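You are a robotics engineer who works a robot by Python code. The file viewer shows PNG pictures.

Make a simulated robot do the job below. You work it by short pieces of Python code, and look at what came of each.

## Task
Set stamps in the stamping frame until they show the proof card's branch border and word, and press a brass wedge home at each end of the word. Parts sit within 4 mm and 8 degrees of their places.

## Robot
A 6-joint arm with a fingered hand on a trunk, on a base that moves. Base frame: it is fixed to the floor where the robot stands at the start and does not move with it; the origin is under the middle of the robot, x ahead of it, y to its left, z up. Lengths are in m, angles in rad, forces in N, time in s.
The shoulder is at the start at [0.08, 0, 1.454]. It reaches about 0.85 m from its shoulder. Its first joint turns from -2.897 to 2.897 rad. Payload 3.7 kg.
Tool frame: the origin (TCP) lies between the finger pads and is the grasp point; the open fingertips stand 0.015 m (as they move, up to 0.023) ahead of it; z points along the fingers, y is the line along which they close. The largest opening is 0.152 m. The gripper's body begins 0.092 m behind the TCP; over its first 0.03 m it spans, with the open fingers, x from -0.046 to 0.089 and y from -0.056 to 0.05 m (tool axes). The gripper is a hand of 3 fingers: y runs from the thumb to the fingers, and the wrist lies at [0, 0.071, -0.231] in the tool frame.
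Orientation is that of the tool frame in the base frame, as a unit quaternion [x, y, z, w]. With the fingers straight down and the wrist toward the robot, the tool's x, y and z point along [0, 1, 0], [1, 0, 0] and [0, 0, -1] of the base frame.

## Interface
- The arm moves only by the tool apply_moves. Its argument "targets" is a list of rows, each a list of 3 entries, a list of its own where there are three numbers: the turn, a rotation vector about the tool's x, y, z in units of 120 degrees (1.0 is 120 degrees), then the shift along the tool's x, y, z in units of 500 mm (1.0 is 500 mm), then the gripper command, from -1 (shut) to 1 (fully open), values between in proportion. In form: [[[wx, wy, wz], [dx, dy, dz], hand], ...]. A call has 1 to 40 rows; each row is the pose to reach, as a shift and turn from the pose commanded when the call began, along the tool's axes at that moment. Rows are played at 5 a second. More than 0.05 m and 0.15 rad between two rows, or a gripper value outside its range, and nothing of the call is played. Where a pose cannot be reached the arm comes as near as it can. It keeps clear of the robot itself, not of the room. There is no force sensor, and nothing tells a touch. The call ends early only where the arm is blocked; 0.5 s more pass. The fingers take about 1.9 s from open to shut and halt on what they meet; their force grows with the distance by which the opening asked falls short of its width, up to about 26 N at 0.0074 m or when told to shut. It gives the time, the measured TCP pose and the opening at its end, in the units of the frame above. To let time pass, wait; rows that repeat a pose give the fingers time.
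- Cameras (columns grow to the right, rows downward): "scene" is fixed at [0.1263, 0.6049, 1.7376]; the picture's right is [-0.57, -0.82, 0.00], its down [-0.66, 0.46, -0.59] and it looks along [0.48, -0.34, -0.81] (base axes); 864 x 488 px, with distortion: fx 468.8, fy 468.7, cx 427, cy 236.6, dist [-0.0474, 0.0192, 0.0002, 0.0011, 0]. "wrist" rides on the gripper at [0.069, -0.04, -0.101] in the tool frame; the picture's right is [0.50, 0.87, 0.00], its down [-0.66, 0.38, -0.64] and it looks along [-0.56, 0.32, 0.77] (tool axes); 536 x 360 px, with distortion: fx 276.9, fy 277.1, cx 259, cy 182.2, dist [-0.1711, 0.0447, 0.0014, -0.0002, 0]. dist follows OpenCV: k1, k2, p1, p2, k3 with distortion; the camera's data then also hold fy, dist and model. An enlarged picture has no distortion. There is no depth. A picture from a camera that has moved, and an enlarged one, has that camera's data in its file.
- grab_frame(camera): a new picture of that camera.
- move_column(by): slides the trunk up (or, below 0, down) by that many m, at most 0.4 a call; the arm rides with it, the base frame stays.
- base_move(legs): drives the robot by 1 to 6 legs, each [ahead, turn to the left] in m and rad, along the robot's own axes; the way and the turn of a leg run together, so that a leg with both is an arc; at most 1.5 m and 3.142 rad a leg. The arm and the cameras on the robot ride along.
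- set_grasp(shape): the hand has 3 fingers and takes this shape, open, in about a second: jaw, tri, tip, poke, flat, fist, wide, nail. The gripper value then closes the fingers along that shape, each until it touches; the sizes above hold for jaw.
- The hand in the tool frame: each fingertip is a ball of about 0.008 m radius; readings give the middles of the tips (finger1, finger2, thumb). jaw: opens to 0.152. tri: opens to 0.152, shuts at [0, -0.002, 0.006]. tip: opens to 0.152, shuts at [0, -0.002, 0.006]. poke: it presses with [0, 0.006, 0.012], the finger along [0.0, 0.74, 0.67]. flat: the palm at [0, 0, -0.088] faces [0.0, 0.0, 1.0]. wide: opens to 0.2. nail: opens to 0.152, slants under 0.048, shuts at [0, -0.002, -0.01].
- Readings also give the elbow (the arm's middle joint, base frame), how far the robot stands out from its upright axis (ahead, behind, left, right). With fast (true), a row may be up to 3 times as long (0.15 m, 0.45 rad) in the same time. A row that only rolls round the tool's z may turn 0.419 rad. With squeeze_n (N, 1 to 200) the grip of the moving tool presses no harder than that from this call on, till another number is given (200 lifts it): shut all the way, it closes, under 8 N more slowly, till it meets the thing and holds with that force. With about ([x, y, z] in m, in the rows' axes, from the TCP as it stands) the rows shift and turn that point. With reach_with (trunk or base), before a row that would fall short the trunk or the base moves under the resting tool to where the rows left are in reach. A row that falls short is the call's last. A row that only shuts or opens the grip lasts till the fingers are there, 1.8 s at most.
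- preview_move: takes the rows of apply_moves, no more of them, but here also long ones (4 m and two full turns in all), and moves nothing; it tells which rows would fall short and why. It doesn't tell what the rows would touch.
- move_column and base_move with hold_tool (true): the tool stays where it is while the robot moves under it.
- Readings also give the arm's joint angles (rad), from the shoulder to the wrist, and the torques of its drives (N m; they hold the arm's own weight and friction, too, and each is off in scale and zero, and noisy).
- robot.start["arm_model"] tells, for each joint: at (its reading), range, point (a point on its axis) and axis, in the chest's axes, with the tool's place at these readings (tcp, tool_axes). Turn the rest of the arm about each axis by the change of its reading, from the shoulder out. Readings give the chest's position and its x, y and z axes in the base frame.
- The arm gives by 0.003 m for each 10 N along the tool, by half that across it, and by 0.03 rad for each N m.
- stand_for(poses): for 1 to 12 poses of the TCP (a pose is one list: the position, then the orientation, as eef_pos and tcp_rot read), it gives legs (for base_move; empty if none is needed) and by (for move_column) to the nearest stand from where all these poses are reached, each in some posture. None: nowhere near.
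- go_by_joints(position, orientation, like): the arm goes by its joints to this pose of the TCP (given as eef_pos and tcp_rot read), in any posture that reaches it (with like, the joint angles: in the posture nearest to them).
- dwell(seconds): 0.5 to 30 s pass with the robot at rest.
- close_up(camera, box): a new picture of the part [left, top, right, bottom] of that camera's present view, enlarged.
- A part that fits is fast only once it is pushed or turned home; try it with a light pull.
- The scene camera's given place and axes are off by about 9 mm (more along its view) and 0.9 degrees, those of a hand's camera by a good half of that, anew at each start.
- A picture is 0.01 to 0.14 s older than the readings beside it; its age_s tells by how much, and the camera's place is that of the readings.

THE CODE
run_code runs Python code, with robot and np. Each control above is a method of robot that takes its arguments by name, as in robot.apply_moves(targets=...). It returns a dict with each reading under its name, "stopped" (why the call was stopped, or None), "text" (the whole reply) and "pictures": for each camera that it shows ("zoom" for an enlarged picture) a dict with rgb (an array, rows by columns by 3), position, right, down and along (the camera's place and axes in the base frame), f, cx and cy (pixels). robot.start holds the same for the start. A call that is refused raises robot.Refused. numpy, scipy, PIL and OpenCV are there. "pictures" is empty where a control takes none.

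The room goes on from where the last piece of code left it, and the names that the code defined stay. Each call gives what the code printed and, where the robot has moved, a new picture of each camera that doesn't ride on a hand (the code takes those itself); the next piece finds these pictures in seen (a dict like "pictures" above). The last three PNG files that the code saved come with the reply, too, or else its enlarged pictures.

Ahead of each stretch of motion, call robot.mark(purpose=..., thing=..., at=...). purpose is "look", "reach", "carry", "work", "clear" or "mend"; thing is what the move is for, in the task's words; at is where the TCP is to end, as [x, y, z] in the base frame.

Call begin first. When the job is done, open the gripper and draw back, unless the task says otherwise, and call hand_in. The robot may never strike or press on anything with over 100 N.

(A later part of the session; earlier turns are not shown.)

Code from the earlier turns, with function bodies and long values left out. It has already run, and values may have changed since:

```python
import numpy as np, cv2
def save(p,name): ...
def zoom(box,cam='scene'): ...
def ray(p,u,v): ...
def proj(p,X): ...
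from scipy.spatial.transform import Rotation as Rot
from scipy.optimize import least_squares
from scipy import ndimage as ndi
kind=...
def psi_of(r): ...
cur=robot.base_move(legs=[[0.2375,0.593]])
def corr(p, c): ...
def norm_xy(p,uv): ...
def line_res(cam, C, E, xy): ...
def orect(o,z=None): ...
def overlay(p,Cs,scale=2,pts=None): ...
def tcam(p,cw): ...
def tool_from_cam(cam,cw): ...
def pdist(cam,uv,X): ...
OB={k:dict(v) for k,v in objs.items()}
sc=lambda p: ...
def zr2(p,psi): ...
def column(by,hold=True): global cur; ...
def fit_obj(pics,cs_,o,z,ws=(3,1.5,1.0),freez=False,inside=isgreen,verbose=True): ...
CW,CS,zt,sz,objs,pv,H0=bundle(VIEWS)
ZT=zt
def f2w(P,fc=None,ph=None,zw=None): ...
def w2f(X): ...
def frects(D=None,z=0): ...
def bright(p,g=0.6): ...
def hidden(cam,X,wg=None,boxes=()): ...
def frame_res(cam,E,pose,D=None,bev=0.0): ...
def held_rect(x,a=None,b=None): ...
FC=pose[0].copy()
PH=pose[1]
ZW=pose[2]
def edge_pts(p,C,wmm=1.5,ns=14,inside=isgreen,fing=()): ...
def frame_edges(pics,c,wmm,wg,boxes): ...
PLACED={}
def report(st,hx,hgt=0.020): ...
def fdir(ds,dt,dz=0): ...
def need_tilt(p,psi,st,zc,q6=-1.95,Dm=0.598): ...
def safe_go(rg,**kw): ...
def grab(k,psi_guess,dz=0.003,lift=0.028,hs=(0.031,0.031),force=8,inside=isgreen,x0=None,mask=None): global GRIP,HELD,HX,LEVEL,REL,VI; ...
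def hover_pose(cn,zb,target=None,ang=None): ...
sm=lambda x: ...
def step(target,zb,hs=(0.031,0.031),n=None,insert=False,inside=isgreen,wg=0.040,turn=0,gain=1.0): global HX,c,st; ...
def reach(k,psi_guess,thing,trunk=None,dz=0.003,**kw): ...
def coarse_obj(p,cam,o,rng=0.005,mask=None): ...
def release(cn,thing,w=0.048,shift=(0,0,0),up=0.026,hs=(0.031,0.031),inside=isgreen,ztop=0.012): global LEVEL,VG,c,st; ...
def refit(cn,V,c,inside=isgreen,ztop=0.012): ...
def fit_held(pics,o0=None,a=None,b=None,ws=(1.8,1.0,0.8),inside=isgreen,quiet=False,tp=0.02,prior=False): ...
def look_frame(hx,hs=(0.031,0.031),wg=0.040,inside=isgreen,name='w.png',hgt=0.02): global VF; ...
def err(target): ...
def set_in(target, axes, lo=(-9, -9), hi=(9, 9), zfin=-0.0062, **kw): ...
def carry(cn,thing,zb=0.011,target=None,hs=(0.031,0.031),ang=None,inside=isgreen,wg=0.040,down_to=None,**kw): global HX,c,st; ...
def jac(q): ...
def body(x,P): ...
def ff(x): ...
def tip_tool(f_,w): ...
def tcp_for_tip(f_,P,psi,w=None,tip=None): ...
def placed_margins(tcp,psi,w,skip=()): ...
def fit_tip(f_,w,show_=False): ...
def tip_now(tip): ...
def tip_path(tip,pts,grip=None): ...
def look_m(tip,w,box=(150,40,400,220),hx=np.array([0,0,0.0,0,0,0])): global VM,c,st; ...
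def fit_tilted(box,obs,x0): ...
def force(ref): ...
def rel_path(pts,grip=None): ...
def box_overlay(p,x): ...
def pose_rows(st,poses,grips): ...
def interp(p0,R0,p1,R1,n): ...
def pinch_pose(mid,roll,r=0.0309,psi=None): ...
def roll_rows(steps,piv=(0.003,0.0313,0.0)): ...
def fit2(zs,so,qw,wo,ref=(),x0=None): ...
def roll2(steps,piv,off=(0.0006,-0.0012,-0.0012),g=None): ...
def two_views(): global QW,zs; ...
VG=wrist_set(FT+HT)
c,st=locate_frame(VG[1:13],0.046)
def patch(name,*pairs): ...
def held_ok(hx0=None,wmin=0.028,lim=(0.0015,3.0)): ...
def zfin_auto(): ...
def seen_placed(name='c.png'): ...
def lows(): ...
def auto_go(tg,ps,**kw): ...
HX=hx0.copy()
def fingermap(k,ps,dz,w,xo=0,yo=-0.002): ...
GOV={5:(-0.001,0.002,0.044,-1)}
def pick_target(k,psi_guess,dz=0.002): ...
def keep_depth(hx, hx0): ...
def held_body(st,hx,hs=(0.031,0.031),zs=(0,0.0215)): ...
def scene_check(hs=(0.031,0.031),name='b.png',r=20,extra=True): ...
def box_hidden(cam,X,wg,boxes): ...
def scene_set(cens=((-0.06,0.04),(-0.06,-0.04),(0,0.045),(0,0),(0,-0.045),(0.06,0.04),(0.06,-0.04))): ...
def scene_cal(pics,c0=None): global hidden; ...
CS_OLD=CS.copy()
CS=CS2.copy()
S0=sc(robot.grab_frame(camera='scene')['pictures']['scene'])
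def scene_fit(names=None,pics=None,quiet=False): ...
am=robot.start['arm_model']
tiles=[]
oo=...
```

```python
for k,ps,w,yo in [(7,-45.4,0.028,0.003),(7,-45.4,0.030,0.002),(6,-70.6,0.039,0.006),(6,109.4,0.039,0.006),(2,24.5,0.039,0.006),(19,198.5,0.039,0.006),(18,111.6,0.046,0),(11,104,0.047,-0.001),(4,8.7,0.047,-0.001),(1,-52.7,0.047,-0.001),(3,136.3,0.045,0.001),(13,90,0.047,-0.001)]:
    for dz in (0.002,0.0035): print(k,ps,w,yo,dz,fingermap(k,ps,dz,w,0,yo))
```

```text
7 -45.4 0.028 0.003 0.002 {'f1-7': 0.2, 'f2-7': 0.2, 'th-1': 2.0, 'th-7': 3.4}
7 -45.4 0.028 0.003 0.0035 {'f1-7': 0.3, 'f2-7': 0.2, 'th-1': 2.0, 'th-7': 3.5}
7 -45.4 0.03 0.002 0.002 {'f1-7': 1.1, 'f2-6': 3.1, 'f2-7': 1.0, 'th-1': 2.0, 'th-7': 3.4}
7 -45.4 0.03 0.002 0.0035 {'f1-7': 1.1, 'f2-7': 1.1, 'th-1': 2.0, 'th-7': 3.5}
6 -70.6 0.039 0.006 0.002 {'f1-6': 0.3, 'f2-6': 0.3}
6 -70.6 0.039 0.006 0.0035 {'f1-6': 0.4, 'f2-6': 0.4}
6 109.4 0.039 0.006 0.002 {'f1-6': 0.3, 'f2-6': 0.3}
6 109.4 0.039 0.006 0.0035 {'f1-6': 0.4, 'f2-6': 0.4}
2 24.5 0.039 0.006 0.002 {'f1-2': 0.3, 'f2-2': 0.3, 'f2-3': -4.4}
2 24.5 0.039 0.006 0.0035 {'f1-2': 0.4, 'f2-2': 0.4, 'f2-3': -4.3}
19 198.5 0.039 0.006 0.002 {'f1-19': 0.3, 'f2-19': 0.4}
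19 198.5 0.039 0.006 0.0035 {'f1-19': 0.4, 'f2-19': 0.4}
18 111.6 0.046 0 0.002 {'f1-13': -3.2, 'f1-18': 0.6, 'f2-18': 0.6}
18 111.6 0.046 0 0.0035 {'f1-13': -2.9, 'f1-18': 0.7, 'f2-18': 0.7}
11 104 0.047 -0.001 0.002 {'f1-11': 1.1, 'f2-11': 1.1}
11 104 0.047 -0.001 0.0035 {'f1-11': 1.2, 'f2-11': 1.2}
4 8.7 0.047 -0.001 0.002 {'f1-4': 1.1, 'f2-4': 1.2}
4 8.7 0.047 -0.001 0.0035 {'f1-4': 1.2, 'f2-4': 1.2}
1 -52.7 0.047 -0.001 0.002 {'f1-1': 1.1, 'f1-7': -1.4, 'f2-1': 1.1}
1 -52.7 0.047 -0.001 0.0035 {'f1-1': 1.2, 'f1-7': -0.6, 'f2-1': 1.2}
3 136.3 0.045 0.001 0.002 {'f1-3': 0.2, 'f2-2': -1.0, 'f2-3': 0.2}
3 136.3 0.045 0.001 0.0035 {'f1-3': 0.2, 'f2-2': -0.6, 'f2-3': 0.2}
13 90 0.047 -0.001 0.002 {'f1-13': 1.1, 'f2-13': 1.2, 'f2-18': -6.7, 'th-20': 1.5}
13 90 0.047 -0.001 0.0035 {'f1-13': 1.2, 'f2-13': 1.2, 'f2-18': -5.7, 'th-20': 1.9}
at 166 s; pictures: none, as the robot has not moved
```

```python
# scene camera: make the top and bottom rows lie evenly about the frame's middle
_raw=robot.grab_frame(camera='scene')['pictures']['scene'];_X=f2w([0,0,0.012]);_uv=proj(corr(_raw,CS),_X)
CS=np.r_[least_squares(lambda x:proj(corr(_raw,np.r_[x,CS[2:]]),_X+fdir(0,0.0004))-_uv,CS[:2],x_scale=1e-4).x,CS[2:]];S0=sc(_raw)
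ZP=ZW+0.0118
X=f2w([-0.0012,0.0479,0.0118]);PLACED['T2'].update(x=X[0],y=X[1],z=ZP,ang=PH)
SP=scene_fit()
OFF=np.array([0.001,0.0004,-0.0022]);MOVING=set()
def locate_frame(pics,wg,hx=None,hs=(0.031,0.031),c=None,ws=(2.5,1.2,0.6),detail=False):
    Rc=np.stack([pics[0]['right'],pics[0]['down'],pics[0]['along']],1);cp=np.r_[CW[:3],CW[3:]+Rc.T@OFF];c=cp.copy() if c is None else c
    for w in ws:
        boxes=[(o,ZW-0.012,o.get('z',ZT)) for o in PLACED.values()];hb=[]
        if hx is not None:
            t,R=tool_from_cam(corr(pics[0],c),CW);X=t+R@hx[:3];y=-R[:,1];hb=[(dict(x=X[0],y=X[1],ang=np.degrees(np.arctan2(y[1],y[0])-hx[5]),a=hs[0]+0.003,b=hs[1]+0.003),X[2]-0.022,X[2]+0.002)]
        E=frame_edges(pics,c,w,wg,boxes+hb);key=(E[:,0]*4+E[:,1]).astype(int);wt=np.sqrt(np.minimum(1,15/np.maximum(np.bincount(key),1)))[key];G=[]
        for n,o in PLACED.items():
            if n in MOVING: continue
            C=orect(o,o['z']);ee=[];xy=[]
            for p in pics:
                cam=corr(p,c);e=edge_pts(cam,C,min(w,1.5),ns=8)
                for row in e:
                    Xe=back(cam,row[1:],o['z'])
                    if not(hb and box_hidden(cam,Xe,wg,hb)) and not hidden(cam,Xe,wg,[]): ee.append(int(row[0]));xy.append(norm_xy(p,[row[1:]])[0])
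            if ee:
                ee=np.array(ee);G.append((n,C,ee,np.array(xy),np.sqrt(np.minimum(1,5/np.bincount(ee,minlength=4).clip(1)))[ee]))
        def fn(c):
            cam=corr(pics[0],c)
            return np.concatenate([wt*frame_res(cam,E,(FC,PH,ZW))/0.0012]+[w_*line_res(cam,C,ee,xy)/0.0012 for n,C,ee,xy,w_ in G]+[(c[:3]-cp[:3])/0.002,(c[3:]-cp[3:])/0.001])
        nl=len(E)+sum(len(g[2]) for g in G)
        def fr(c):
            r=fn(c);s=1.0 if w<2 else 3.0;r[:nl]=np.sign(r[:nl])*s*np.sqrt(np.log1p((r[:nl]/s)**2));return r
        r=least_squares(fr,c,x_scale=0.001);c=r.x
    cam=corr(pics[0],c);res=frame_res(cam,E,(FC,PH,ZW))*1e3
    print('edges',' '.join('%s%s%s:%d(%.1f)'%('oijs'[k//4],'TRBL'[k%4],'f' if E[key==k,2][0] else '',(key==k).sum(),np.median(res[key==k])) for k in np.unique(key)),'|',' '.join('%s:%d(%.1f)'%(n,len(ee),np.median(abs(line_res(cam,C,ee,xy)))*1e3) for n,C,ee,xy,w_ in G))
    t,R=tool_from_cam(cam,CW);st=dict(cur,eef_pos=list(t),tcp_rot=list(Rot.from_matrix(R).as_quat()));sd=np.sqrt(np.diag(np.linalg.inv(r.jac.T@r.jac)))
    print('seen tool',t,'psi %.2f'%psi_of(st),'z axis',R[:,2],'| minus reading',np.round((t-cur['eef_pos'])*1e3,2),'sd',np.round(sd*1e3,2));return c,st
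def back(cam,uv,z):
    o,d=ray(cam,*uv);return o+d*(z-o[2])/d[2]
import time;t0=time.time();_c,_st=locate_frame(VG[1:13],0.046);print(time.time()-t0)
GOV[7]=(0,0.002,0.030,0)
g,ps,wo=pick_target(7,-45,0.002);robot.mark(purpose='reach',thing='letter N stamp',at=list(map(float,g)))
column(0.030,hold=False)
reach(7,-45,'letter N stamp',dz=0.002)
```

```text
T1 [-32.67  47.95] turn 0.8 [51  2 42 39] 
B1 [-33.75 -48.04] turn 0.9 [51 37 34 56] 
B2 [ -0.77 -47.8 ] turn -0.8 [39 47 52 61] 
L1 [-63.78 -16.96] turn 0.5 [ 4 56 43 42] 
T2 not seen
T3 [30.27 47.9 ] turn 0.6 [31 30 49  0] 
L2 [-63.9   14.77] turn 0.4 [48 64  2 38] 
B3 [ 31.74 -48.01] turn -1.2 [39 21 28 53] 
edges oT:27(-1.0) oR:4(-5.4) oL:7(0.1) iTf:22(0.2) iLf:4(-1.0) jRf:1(-4.1) sTf:18(-0.2) sR:2(-0.0) sB:32(-0.4) | T1:18(0.4) B1:21(0.4) B2:24(0.5) L1:15(0.2) T2:4(0.2) T3:27(0.8) L2:23(0.3) B3:58(0.3)
seen tool [ 0.7483 -0.1112  0.864 ] psi -68.41 z axis [-0.0011 -0.0016 -1.    ] | minus reading [ 1.24  0.36 -1.77] sd [0.97 0.83 0.56 0.16 0.18 0.17]
3.503420352935791
grasp 7 (0, 0.002, 0.03, 0) {'f1-7': 1.1, 'f2-6': 3.1, 'f2-7': 1.1, 'th-1': 2.0, 'th-7': 3.4}
t 167.0 stopped None pos [0.7474, -0.111, 0.8951] psi -68.55 w 0.0453 chest [0.2243, 0.0682, 1.3223] base [0.2234, 0.0668, 0.588]
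  tips [[0.0274, 0.0161, 0.0064], [-0.0274, 0.0161, 0.0064], [0.0, -0.0313, 0.0067]] q [0.934, 0.541, 0.0, 1.464, -0.504, -1.508, -2.393]
grasp 7 (0, 0.002, 0.03, 0) {'f1-7': 1.1, 'f2-6': 3.1, 'f2-7': 1.1, 'th-1': 2.0, 'th-7': 3.4}
turn 23 bulge 0.00 max lean 3 (end need 0) step 0.044 0.039 rows 15 maxD 0.498 qmin [-0.18  0.23  1.47 -0.76 -1.95 -2.39] qmax [ 0.93  0.54  1.97 -0.5  -1.51 -1.87] maxdq 0.12
t 170.3 stopped None pos [0.6225, 0.3313, 0.8551] psi -45.69 w 0.0295 chest [0.2239, 0.0685, 1.3223] base [0.2234, 0.0668, 0.588]
  tips [[0.0201, 0.0118, 0.0059], [-0.0196, 0.0119, 0.0058], [0.0004, -0.0232, 0.0062]] q [-0.18, 0.314, 0.0, 1.686, -0.742, -1.89, -1.864]
seen tool [0.6235 0.3324 0.8553] psi -45.63 z axis [ 0.0001 -0.0014 -1.    ] | minus reading [1.0366 1.1373 0.1966] | stamps {1: 20, 7: 76, 6: 28, 11: 74, 3: 29, 4: 27, 8: 50, 9: 43} med 0.09
fit 0.6203 0.3336 z 0.8319 ang 45.46 edges [26 21 12 18] med mm 0.036
  moved by mm -0.06 -0.09 deg 0.9
at 170 s; pictures: scene, w.png
```

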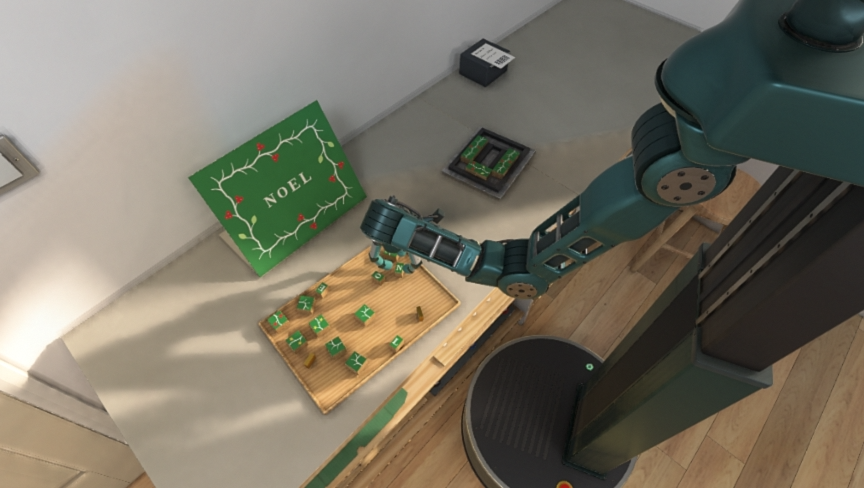

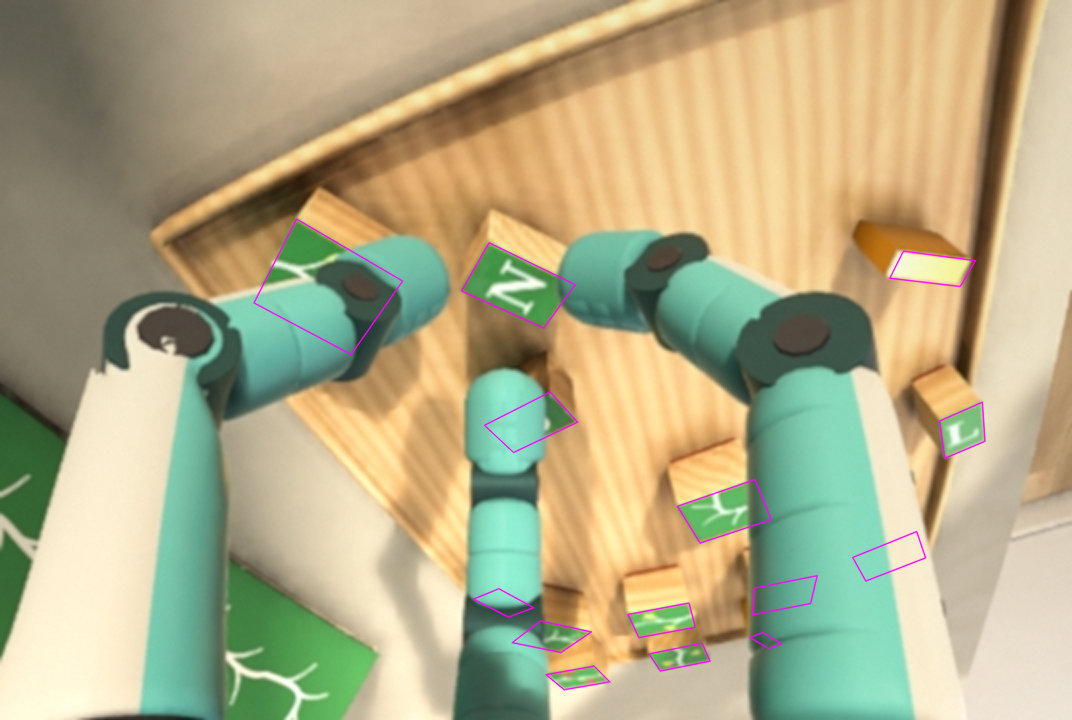

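```python
LF=(0.0255,0.0163);LR=(0.0163,0.0255)
SP=scene_fit()
grab(7,-45,dz=0.002,hs=LF,force=8,x0=[0.0005,0.002,0.001,0,0,0]);held_ok(wmin=0.012);hx0=HX.copy()
```

```text
T1 [-32.68  47.95] turn 0.8 [51  0 42 39] 
B1 [-33.76 -48.05] turn 0.9 [51 37 34 56] 
B2 [ -0.79 -47.79] turn -0.8 [39 47 52 61] 
L1 [-63.79 -16.95] turn 0.5 [ 4 56 43 42] 
T2 not seen
T3 [30.27 47.91] turn 0.6 [31 30 49  0] 
L2 [-63.9   14.77] turn 0.4 [48 64  2 38] 
B3 [ 31.79 -48.05] turn -1.3 [47 40 28 53] 
grasp 7 (0, 0.002, 0.03, 0) {'f1-7': 1.1, 'f2-6': 2.9, 'f2-7': 1.1, 'th-1': 1.7, 'th-7': 3.4}
down mm [ -1.76  -0.26 -21.38] deg 1.09
t 173.4 stopped None pos [0.6206, 0.332, 0.8625] psi -44.46 w 0.0184 chest [0.2239, 0.0684, 1.3223] base [0.2234, 0.0668, 0.588]
  tips [[0.0141, 0.0083, 0.0068], [-0.0136, 0.008, 0.0059], [0.0007, -0.0158, 0.0046]] q [-0.185, 0.314, 0.0, 1.717, -0.749, -1.906, -1.899]
held mm [0.51 3.32 0.37] tilt/yaw deg [ 0.7  -0.58 -1.27] edges [ 7 46 42 34] med mm 0.011
design heading minus hand heading 1.3
at 173 s; pictures: scene, w.png
```

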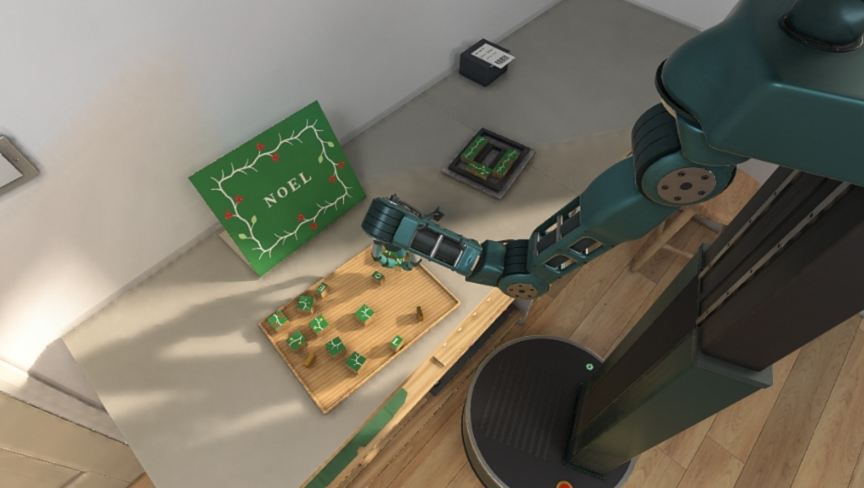

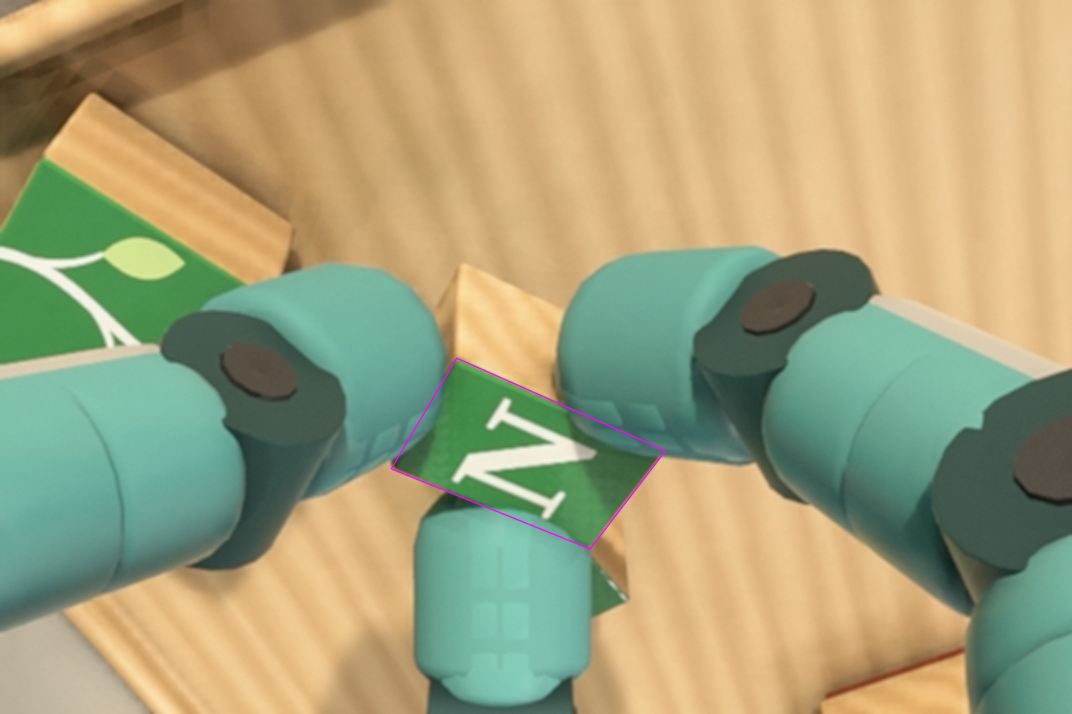

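```python
TG=np.array([-0.017,0.0])
carry('N','letter N stamp',zb=0.018,target=TG,hs=LF,wg=0.026);held_ok(hx0,0.012);q=scene_check(LF)
```

```text
turn -295 bulge 0.00 max lean 54 (end need 0) step 0.016 0.147 rows 41 maxD 0.508 qmin [-0.18 -0.05  1.4  -0.74 -1.95 -1.89] qmax [ 0.99  0.51  2.24  0.71 -1.38  2.43] maxdq 0.14
turn -295 bulge 0.00 max lean 54 (end need 0) step 0.016 0.188 rows 33 maxD 0.508 qmin [-0.18 -0.05  1.4  -0.74 -1.95 -1.89] qmax [ 0.99  0.5   2.24  0.71 -1.38  2.43] maxdq 0.16
lowest point over tops mm [9, 22, 34, 37, 38, 38, 39, 40, 41, 42, 42, 41, 40, 40, 40, 40, 42, 42, 41, 40, 39, 38, 37, 37, 36, 35, 33, 32, 32, 25, 14, 6, 4]
left to go mm [405, 403, 396, 384, 371, 357, 342, 328, 313, 297, 281, 265, 249, 233, 217, 201, 185, 169, 154, 139, 124, 110, 97, 83, 69, 56, 42, 28, 14, 2, 0, 0, 0]
t 180.5 stopped None pos [0.7724, -0.044, 0.8625] psi 20.36 w 0.0174 chest [0.2241, 0.0682, 1.3223] base [0.2234, 0.0668, 0.588]
  tips [[0.0141, 0.0083, 0.0068], [-0.0136, 0.008, 0.0059], [0.0002, -0.0149, 0.0049]] q [0.995, 0.497, 0.0, 1.41, 0.473, -1.384, 2.412]
held mm [0.16 4.6  1.78] tilt/yaw deg [-3.5   4.11 -2.69] edges [ 7 42 39 11] med mm 0.021
edges oT:47(-1.1) oR:7(1.4) oB:27(-1.2) oL:6(0.6) iRf:5(0.4) iBf:16(-0.1) iLf:6(-0.8) sT:21(-1.3) sBf:19(-1.7) | T1:25(1.9) B1:43(1.0) L1:2(0.1) T2:28(1.5) T3:24(2.0) L2:4(0.1) B3:59(2.1)
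seen tool [ 0.7731 -0.0435  0.8605] psi 20.68 z axis [-0.0009 -0.0002 -1.    ] | minus reading [ 0.7   0.53 -1.97] sd [1.08 1.05 0.76 0.19 0.21 0.08]
held top in frame mm [-17.34  -1.64  37.18] bottom [-15.9   -2.87  17.26] turn 1.64
Traceback (most recent call last):
  File "code132", line 3, in <module>
    carry('N','letter N stamp',zb=0.018,target=TG,hs=LF,wg=0.026);held_ok(hx0,0.012);q=scene_check(LF)
                                                                  ~~~~~~~^^^^^^^^^^^
  File "code107", line 5, in held_ok
    if bad: raise RuntimeError('the part has moved in the fingers')
            ^^^^^^^^^^^^^^^^^^^^^^^^^^^^^^^^^^^^^^^^^^^^^^^^^^^^^^^
RuntimeError: the part has moved in the fingers
at 180 s; pictures: scene, w.png
```

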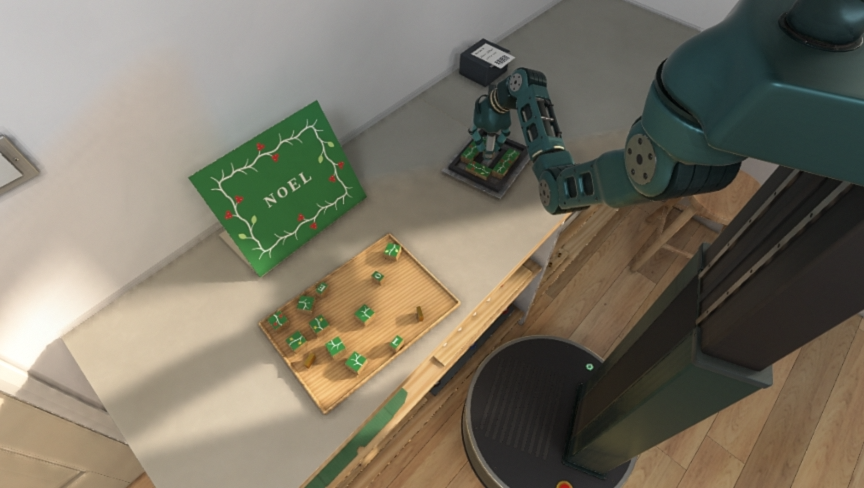

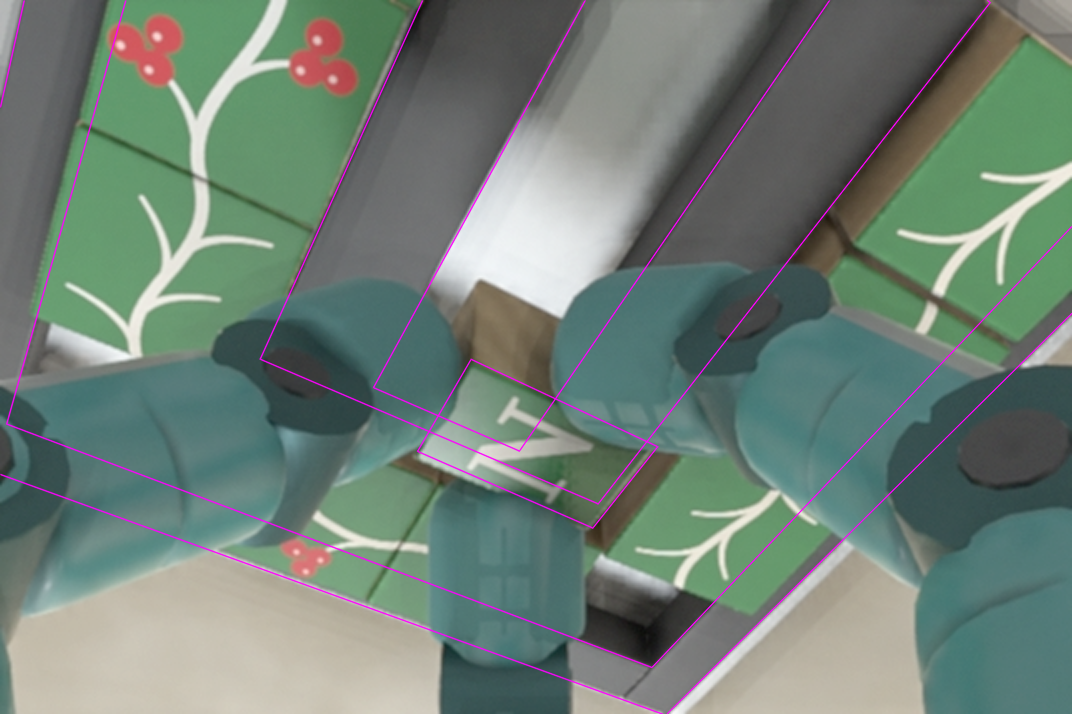

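```python
def hand_view(hx,hs,name='w.png',box=(205,125,315,205),zs=(0,)):
    p=bright(zoom(list(box),'wrist'),0.7);q=dict(p);q['rgb']=cv2.resize(p['rgb'],None,fx=2,fy=2,interpolation=cv2.INTER_CUBIC);q.update(f=q['f']*2,cx=q['cx']*2+.5,cy=q['cy']*2+.5)
    cam=tcam(q,CW);Rh=cv2.Rodrigues(hx[3:6])[0];im=q['rgb'].copy()
    for z in zs:
        for a in proj(cam,held_rect(hx,*hs)+Rh[:,2]*z): cv2.drawMarker(im,(int(round(a[0])),int(round(a[1]))),(255,0,255),cv2.MARKER_CROSS,13,1)
    save(im,name);return q
HX=hx0.copy();Qh=hand_view(HX,LF,zs=(0,0.02));q=scene_check(LF);report(st,HX)
```

```text
held top in frame mm [-17.88  -0.93  37.25] bottom [-18.09  -0.7   17.25] turn 0.33
at 180 s; pictures: w.png, b.png
```

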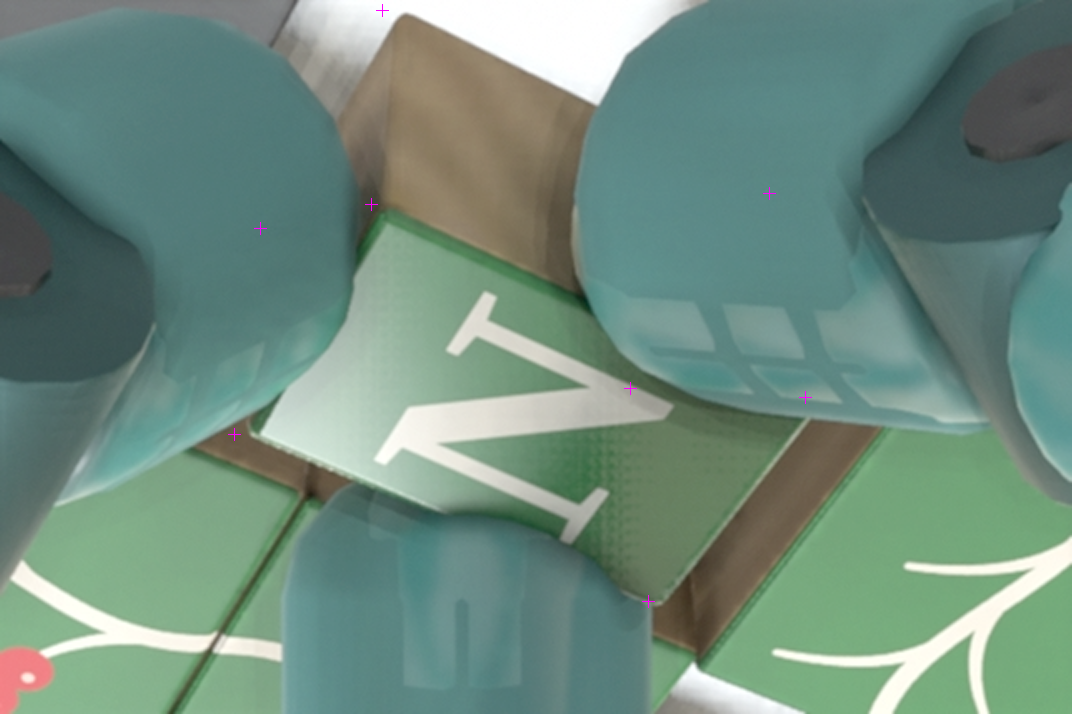

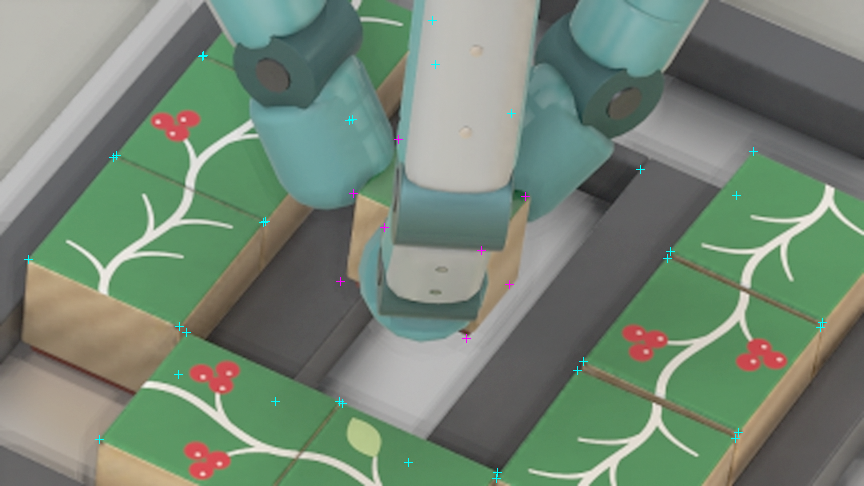

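```python
def hand_fit(q,obs,hx0,hs):
    cam=tcam(q,CW)
    def fn(x):
        Rh=cv2.Rodrigues(x[3:6])[0]
        return np.concatenate([pdist(cam,np.array(uv,float),x[:3]+Rh@np.array([sx*hs[1]/2,sy*hs[0]/2,z]))/0.00012 for (sx,sy,z),uv in obs]+[(x-hx0)/np.array([6e-4,1.5e-3,6e-4,0.04,0.03,0.04])])
    r=least_squares(fn,hx0,x_scale=1e-3);x=r.x;print('held mm',np.round(x[:3]*1e3,2),'deg',np.round(np.degrees(x[3:]),2),'max res %.1f'%abs(r.fun).max());return x
HX=hand_fit(Qh,[((1,-1,0),(386,208)),((-1,-1,0),(249,433)),((-1,1,0),(656,609)),((1,-1,0.02),(405,12))],hx0,LF)
for ws in [(3,1.5,0.7),(3,2,1.5,1,0.7)]:
    c,st=locate_frame(VF[1:13],0.026,HX,LF,ws=ws);report(st,HX)
p=VF[0];save(overlay(corr(bright(p,0.7),c),[f2w(r) for r in frects().values()]+[orect(o,o['z']) for o in PLACED.values()],2),'a.png')
```

```text
held mm [0.46 4.09 0.41] deg [-0.45  0.28 -0.64] max res 0.6
edges oT:47(-1.1) oR:7(1.4) oB:27(-1.2) oL:6(0.6) iRf:5(0.4) iBf:16(-0.1) iLf:6(-0.8) sT:21(-1.3) sBf:19(-1.7) | T1:25(1.9) B1:43(1.0) L1:2(0.1) T2:28(1.5) T3:24(2.0) L2:4(0.1) B3:59(2.1)
seen tool [ 0.7731 -0.0435  0.8605] psi 20.68 z axis [-0.0009 -0.0002 -1.    ] | minus reading [ 0.7   0.53 -1.97] sd [1.08 1.05 0.76 0.19 0.21 0.08]
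held top in frame mm [-17.94  -1.69  37.21] bottom [-17.85  -1.86  17.21] turn -0.30
edges oT:47(-1.1) oR:7(1.4) oB:27(-1.1) oL:6(0.6) iRf:5(0.6) iBf:16(-0.1) iLf:6(-0.8) sT:21(-1.2) sBf:19(-1.7) | T1:25(1.8) B1:43(0.9) L1:2(0.1) T2:28(1.6) T3:24(1.9) L2:4(0.2) B3:59(2.1)
seen tool [ 0.7731 -0.0435  0.8605] psi 20.68 z axis [-0.0008 -0.0002 -1.    ] | minus reading [ 0.69  0.54 -1.97] sd [1.07 1.05 0.77 0.19 0.21 0.08]
held top in frame mm [-17.95  -1.69  37.2 ] bottom [-17.86  -1.86  17.21] turn -0.30
at 180 s; pictures: a.png
```

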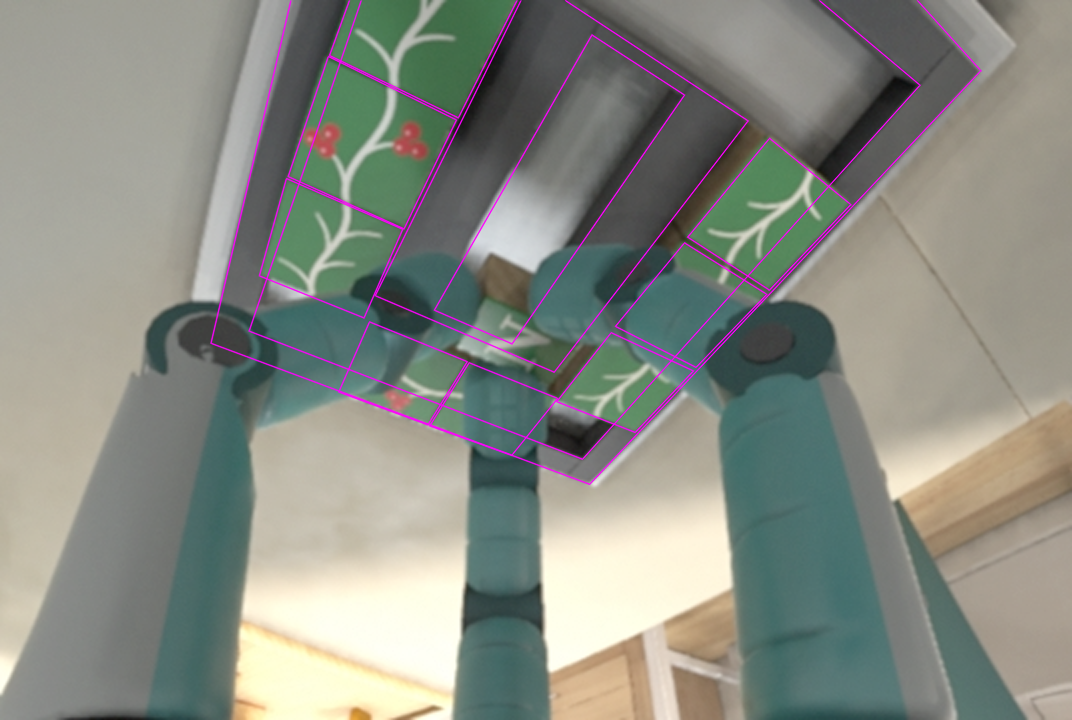

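```python
TRACK=None
def track_ref(hx,hs):
    global TRACK
    p=zoom([205,125,315,205],'wrist');TRACK=(p,hx.copy(),hs)
def track():
    p0,hx0,hs=TRACK;p=zoom([205,125,315,205],'wrist');cam=tcam(p0,CW)
    hp=lambda p:(lambda g:cv2.GaussianBlur(g,(0,0),1.2)-cv2.GaussianBlur(g,(0,0),6))(p['rgb'][...,0].astype(np.float32))
    M=np.zeros(p0['rgb'].shape[:2],np.uint8);cv2.fillPoly(M,[np.int32(proj(cam,held_rect(hx0,hs[0]*0.8,hs[1]*0.85)))],1)
    f_=p0['rgb'].astype(int);fing=(f_[...,2]>f_[...,0]+12)&(f_[...,2]>0.87*f_[...,1]);M&=~cv2.dilate(fing.astype(np.uint8),np.ones((11,11),np.uint8))&1
    a,b=hp(p0),hp(p);best=None
    yy,xx=np.nonzero(M);A=a[yy,xx]-a[yy,xx].mean();X3=None
    Rh=cv2.Rodrigues(hx0[3:6])[0];o=np.array(cam['position']);D=np.array([ray(cam,x_,y_)[1] for x_,y_ in zip(xx[::3],yy[::3])]);A=A[::3];X3=o+D*(((hx0[:3]-o)@Rh[:,2])/(D@Rh[:,2]))[:,None];Lc=(X3-hx0[:3])@Rh
    def samp(d):
        x=hx0+[0,d[0],d[1],0,0,d[2]];uv=proj(cam,x[:3]+Lc@cv2.Rodrigues(x[3:6])[0].T).astype(np.float32);B=ndi.map_coordinates(b,[uv[:,1],uv[:,0]],order=1,mode='nearest');B=B-B.mean();return B/np.linalg.norm(B)-A/np.linalg.norm(A)
    d0=min(([dy,dz,0] for dy in np.arange(-0.002,0.0021,0.0005) for dz in np.arange(-0.003,0.0031,0.00075)),key=lambda d:np.sum(samp(d)**2))
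    r=least_squares(samp,d0,x_scale=[1e-4,1e-4,0.01],diff_step=None,jac=lambda d:np.stack([(samp(d+e)-samp(d-e))/(2*e.sum()) for e in np.diag([4e-5,4e-5,0.004])],1));d=r.x
    print('glyph moved: along thumb %.2f, down %.2f mm, turn %.1f, match %.2f'%(d[0]*1e3,d[1]*1e3,np.degrees(d[2]),1-r.cost))
    if 1-r.cost<0.7: raise RuntimeError('the part is not where it was in the fingers')
    return hx0+[0,d[0],d[1],0,0,d[2]]
patch('look_frame',("hx=keep_depth(fit_held(VF[13:],hx,*hs,inside=inside,prior=True,ws=(1.5,0.8,0.6)),hx)","hx=track() if TRACK else keep_depth(fit_held(VF[13:],hx,*hs,inside=inside,prior=True,ws=(1.5,0.8,0.6)),hx)"))
track_ref(HX,LF);print(track())
step(TG,0.0032,hs=LF,wg=0.026,insert=False);print(err(TG));q=scene_check(LF)
```

```text
glyph moved: along thumb 0.00, down -0.00 mm, turn 0.0, match 1.00
[ 0.0005  0.0041  0.0004 -0.0078  0.0049 -0.0111]
held top in frame mm [-17.95  -1.69  37.2 ] bottom [-17.86  -1.86  17.21] turn -0.30
fine move mm [  2.01  -0.13 -14.01] deg 0.30
t 181.6 stopped None pos [0.7751, -0.0434, 0.849] psi 20.36 w 0.0182 chest [0.224, 0.0682, 1.3223] base [0.2234, 0.0668, 0.588]
  tips [[0.0141, 0.0083, 0.0068], [-0.0136, 0.008, 0.0059], [0.0002, -0.0149, 0.0049]] q [0.993, 0.496, 0.0, 1.361, 0.478, -1.339, 2.391]
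glyph moved: along thumb 0.00, down -0.00 mm, turn 0.0, match 0.99
edges oT:42(-1.6) oR:8(1.1) oB:23(-1.3) oL:6(0.4) iRf:9(0.4) iBf:15(-0.3) iLf:4(-0.4) sT:15(-0.9) sBf:11(-2.1) | T1:14(2.0) B1:38(0.6) L1:4(1.0) T2:30(0.8) T3:26(2.2) L2:12(1.6) B3:46(2.2)
seen tool [ 0.7751 -0.0438  0.8468] psi 20.68 z axis [ 0.0022  0.0014 -1.    ] | minus reading [ 0.01 -0.42 -2.23] sd [0.87 0.92 0.67 0.15 0.15 0.06]
held top in frame mm [-16.89   0.06  23.43] bottom [-16.8   -0.05   3.43] turn -0.30
force about [-0.  1. -0.]
(array([ 0.1988, -0.0514]), np.float64(3.429083758823781), np.float64(-0.29846596318927965))
at 182 s; pictures: scene, w.png, b.png
```

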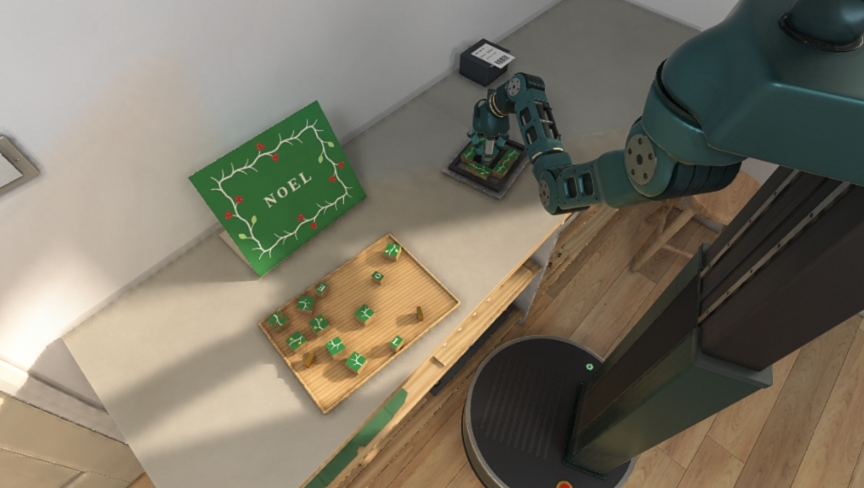

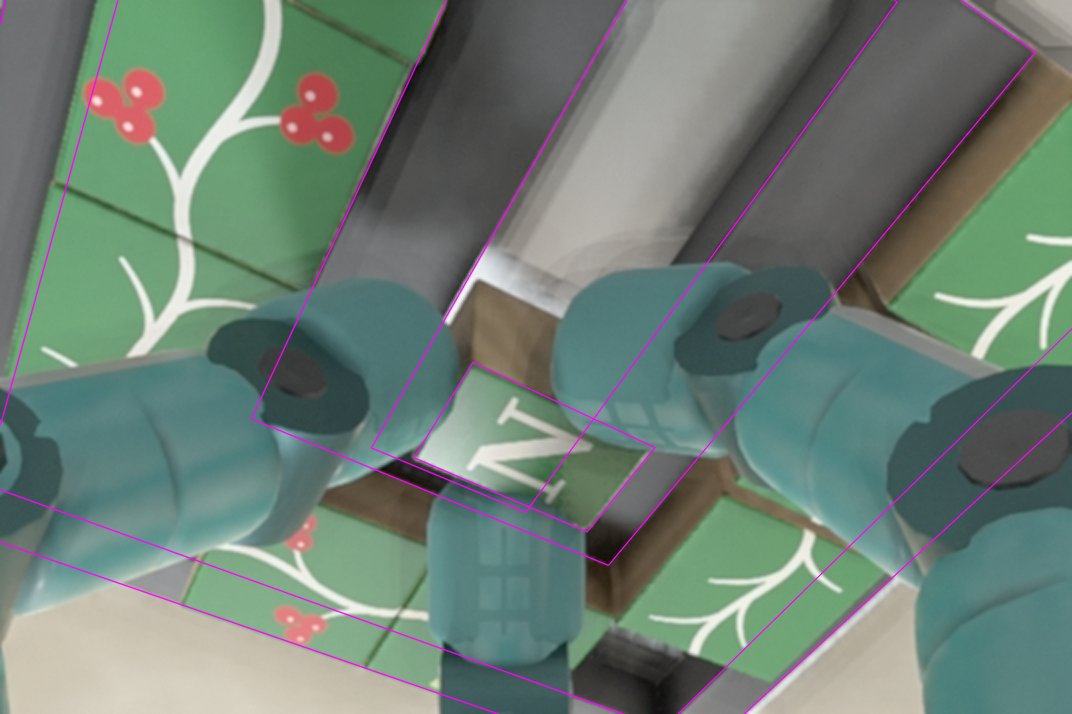

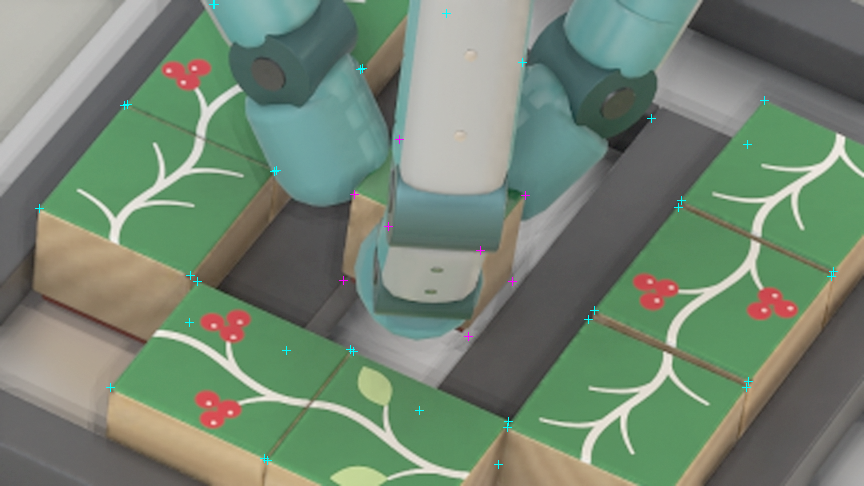

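```python
step(TG,-0.0035,hs=LF,wg=0.026,n=2,gain=0.5);print(err(TG));q=scene_check(LF)
```

```text
held top in frame mm [-16.89   0.06  23.43] bottom [-16.8   -0.05   3.43] turn -0.30
fine move mm [-0.02  0.1  -6.93] deg 0.30
t 182.5 stopped None pos [0.7743, -0.0442, 0.8401] psi 21.03 w 0.0182 chest [0.224, 0.0682, 1.3223] base [0.2234, 0.0668, 0.588]
  tips [[0.0141, 0.0083, 0.0068], [-0.0136, 0.008, 0.0059], [0.0002, -0.0149, 0.0049]] q [0.995, 0.494, 0.0, 1.335, 0.487, -1.318, 2.368]
glyph moved: along thumb 0.00, down -0.00 mm, turn 0.0, match 0.99
edges oT:40(-1.7) oR:8(1.3) oB:23(-1.1) oL:6(0.2) iRf:9(0.6) iBf:15(0.1) iLf:4(-0.8) sT:13(-1.4) sBf:10(-1.8) | T1:10(1.9) B1:38(1.2) L1:4(1.2) T2:29(0.6) T3:26(1.5) L2:22(1.4) B3:42(2.1)
seen tool [ 0.7752 -0.0438  0.839 ] psi 21.17 z axis [ 0.0013  0.0016 -1.    ] | minus reading [ 0.87  0.36 -1.05] sd [0.84 0.87 0.61 0.13 0.14 0.06]
held top in frame mm [-16.81   0.11  15.71] bottom [-16.73  -0.01  -4.29] turn 0.20
force about [-0.  0.  0.]
(array([ 0.271 , -0.0133]), np.float64(-4.28564104511342), np.float64(0.19599838113658308))
at 182 s; pictures: scene, w.png, b.png
```

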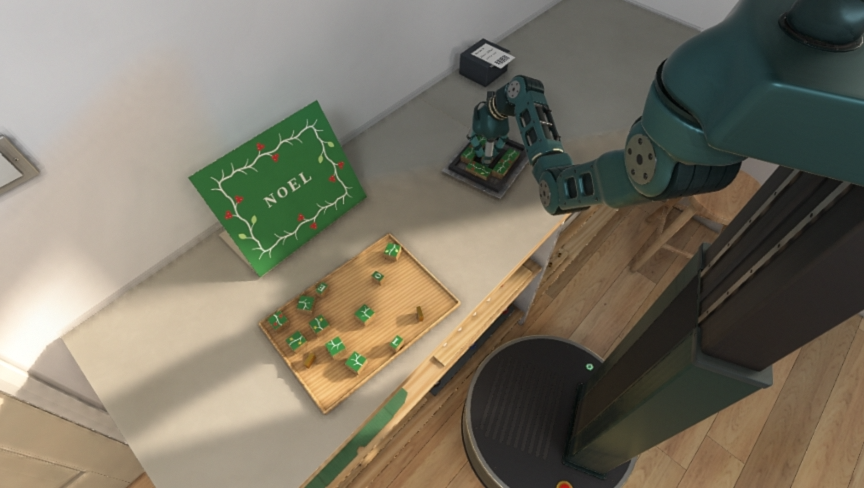

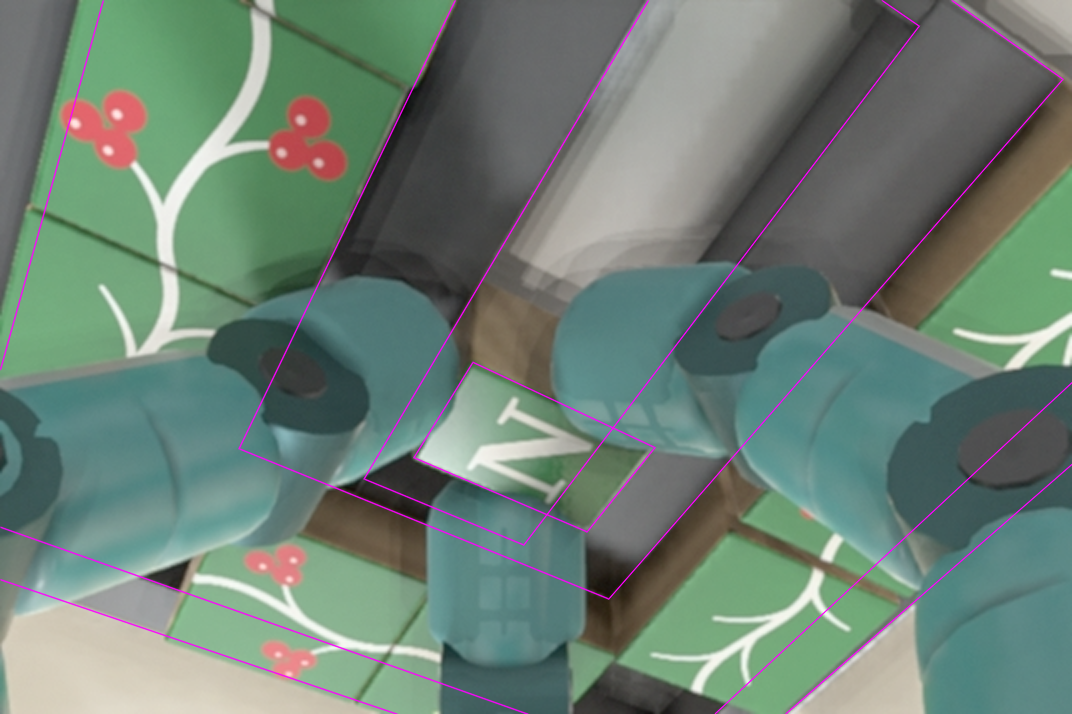

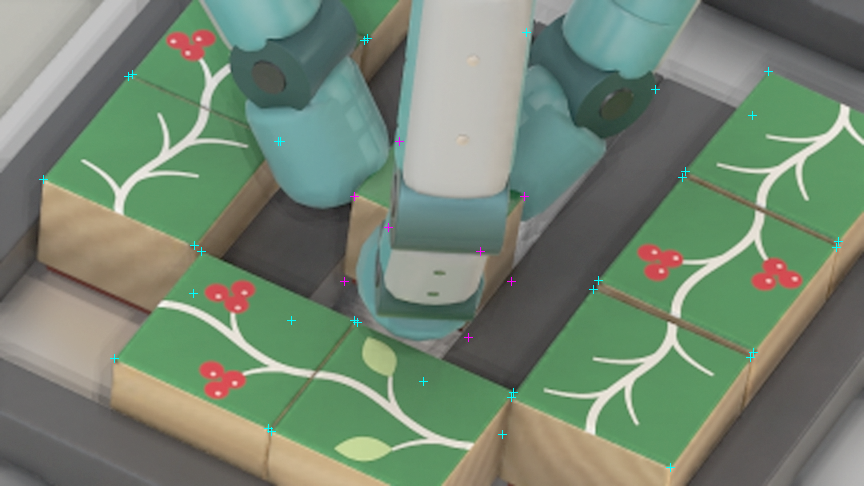

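```python
patch('release',("    refit(cn,VG,c,inside,ztop)","    try: refit(cn,VG,c,inside,ztop)\n    except Exception as e: print('no refit',e)"),("VG=wrist_set(FT+HT);c,st=locate_frame(VG[1:13],w)","MOVING.add(cn);VG=wrist_set(FT+HT);c,st=locate_frame(VG[1:13],w);MOVING.clear()"),("ztop=0.012","ztop=0.0118"))
release('N','letter N stamp',w=0.026,hs=LF);TRACK=None
```

```text
held top in frame mm [-16.81   0.11  15.71] bottom [-16.73  -0.01  -4.29] turn 0.20
t 184.3 stopped None pos [0.7755, -0.0453, 0.8673] psi 20.94 w 0.0246 chest [0.224, 0.0682, 1.3223] base [0.2234, 0.0668, 0.588]
  tips [[0.0177, 0.0103, 0.0063], [-0.0175, 0.0114, 0.0055], [0.0001, -0.0213, 0.0065]] q [0.995, 0.51, 0.0, 1.41, 0.476, -1.396, 2.41]
edges oT:52(-1.1) oR:8(1.7) oB:28(-1.1) oL:6(0.9) iRf:3(0.4) iBf:18(-0.1) iLf:6(-0.7) sT:12(-0.7) sBf:19(-1.8) | T1:25(1.5) B1:40(1.0) L1:4(0.3) T2:28(0.9) T3:26(2.2) L2:6(0.4) B3:61(2.0)
seen tool [ 0.7755 -0.0441  0.8645] psi 21.13 z axis [ 0.0013 -0.0002 -1.    ] | minus reading [-0.04  1.18 -2.79] sd [1.01 0.94 0.75 0.17 0.19 0.07]
fit 0.7717 -0.0464 z 0.8354 ang 21.83 edges [76 52 12 72] med mm 0.056
N placed at mm [-16.46  -0.16] turn 0.2 free fit [-16.11   0.    12.5 ]
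at 184 s; pictures: scene, rel.png
```

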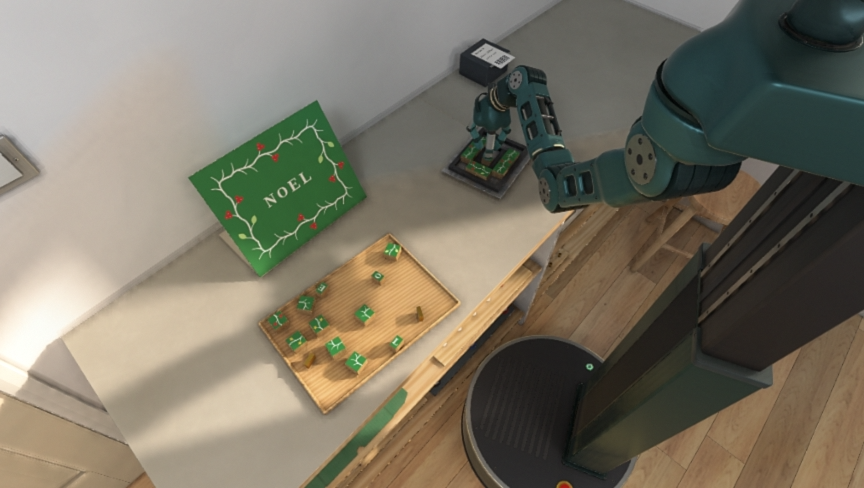

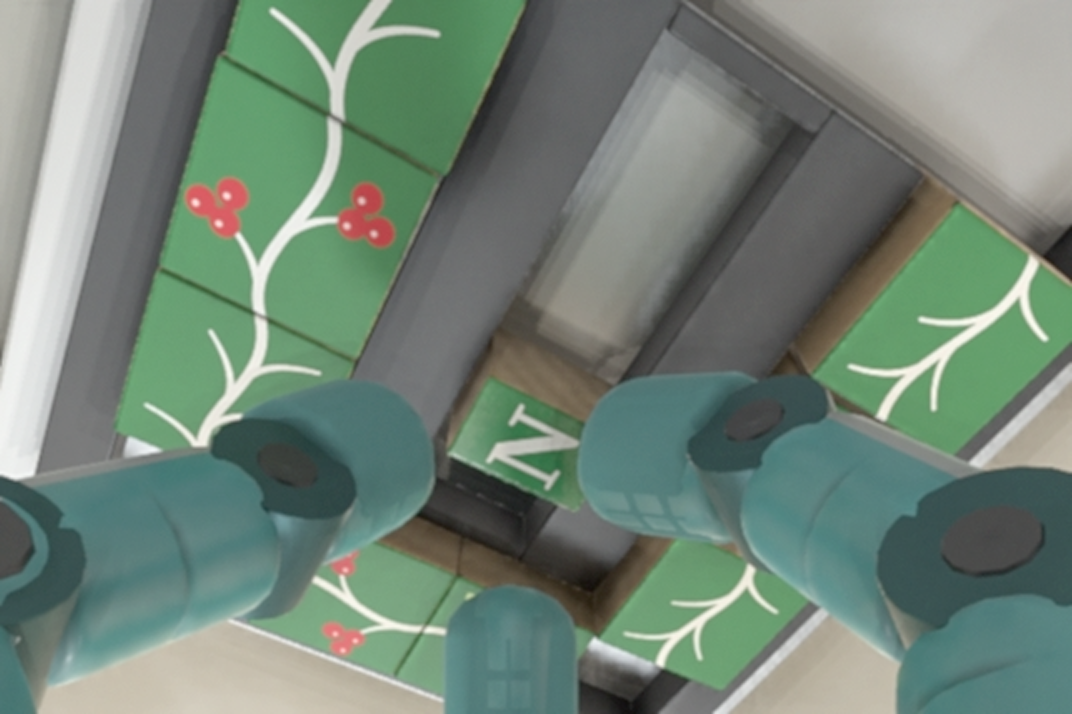

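```python
GOV[11]=(0,-0.001,0.047,0)
reach(11,104,'corner stamp',dz=0.002);SP=scene_fit(['N','B3','T3']);seen_placed()
```

```text
grasp 11 (0, -0.001, 0.047, 0) {'f1-11': 1.1, 'f2-11': 1.1}
turn 83 bulge 0.00 max lean 0 (end need 0) step 0.043 0.114 rows 17 maxD 0.508 qmin [-0.16  0.22  1.41  0.48 -1.71  2.21] qmax [ 1.    0.52  1.94  0.6  -1.4   2.42] maxdq 0.12
t 188.0 stopped None pos [0.568, 0.4568, 0.8557] psi 103.78 w 0.046 chest [0.2239, 0.0684, 1.3223] base [0.2234, 0.0668, 0.588]
  tips [[0.0272, 0.0161, 0.0065], [-0.0285, 0.0159, 0.0063], [-0.0001, -0.032, 0.0052]] q [-0.169, 0.351, 0.0, 1.635, 0.593, -1.593, 2.22]
seen tool [0.5678 0.4553 0.8564] psi 103.91 z axis [ 0.0002 -0.0008 -1.    ] | minus reading [-0.1643 -1.5237  0.7084] | stamps {11: 114, 19: 112, 13: 29, 18: 10, 6: 20} med 0.11
fit 0.5688 0.4557 z 0.8319 ang 13.98 edges [24 27 33 31] med mm 0.022
  moved by mm -0.0 0.0 deg -0.0
N [-16.7   -0.25] turn 0.2 [56 70 76 71] 
B3 [ 31.79 -48.05] turn -1.3 [47 40 30 53] 
T3 [30.29 47.89] turn 0.6 [31 30 49  0]
at 188 s; pictures: scene, w.png, c.png
```

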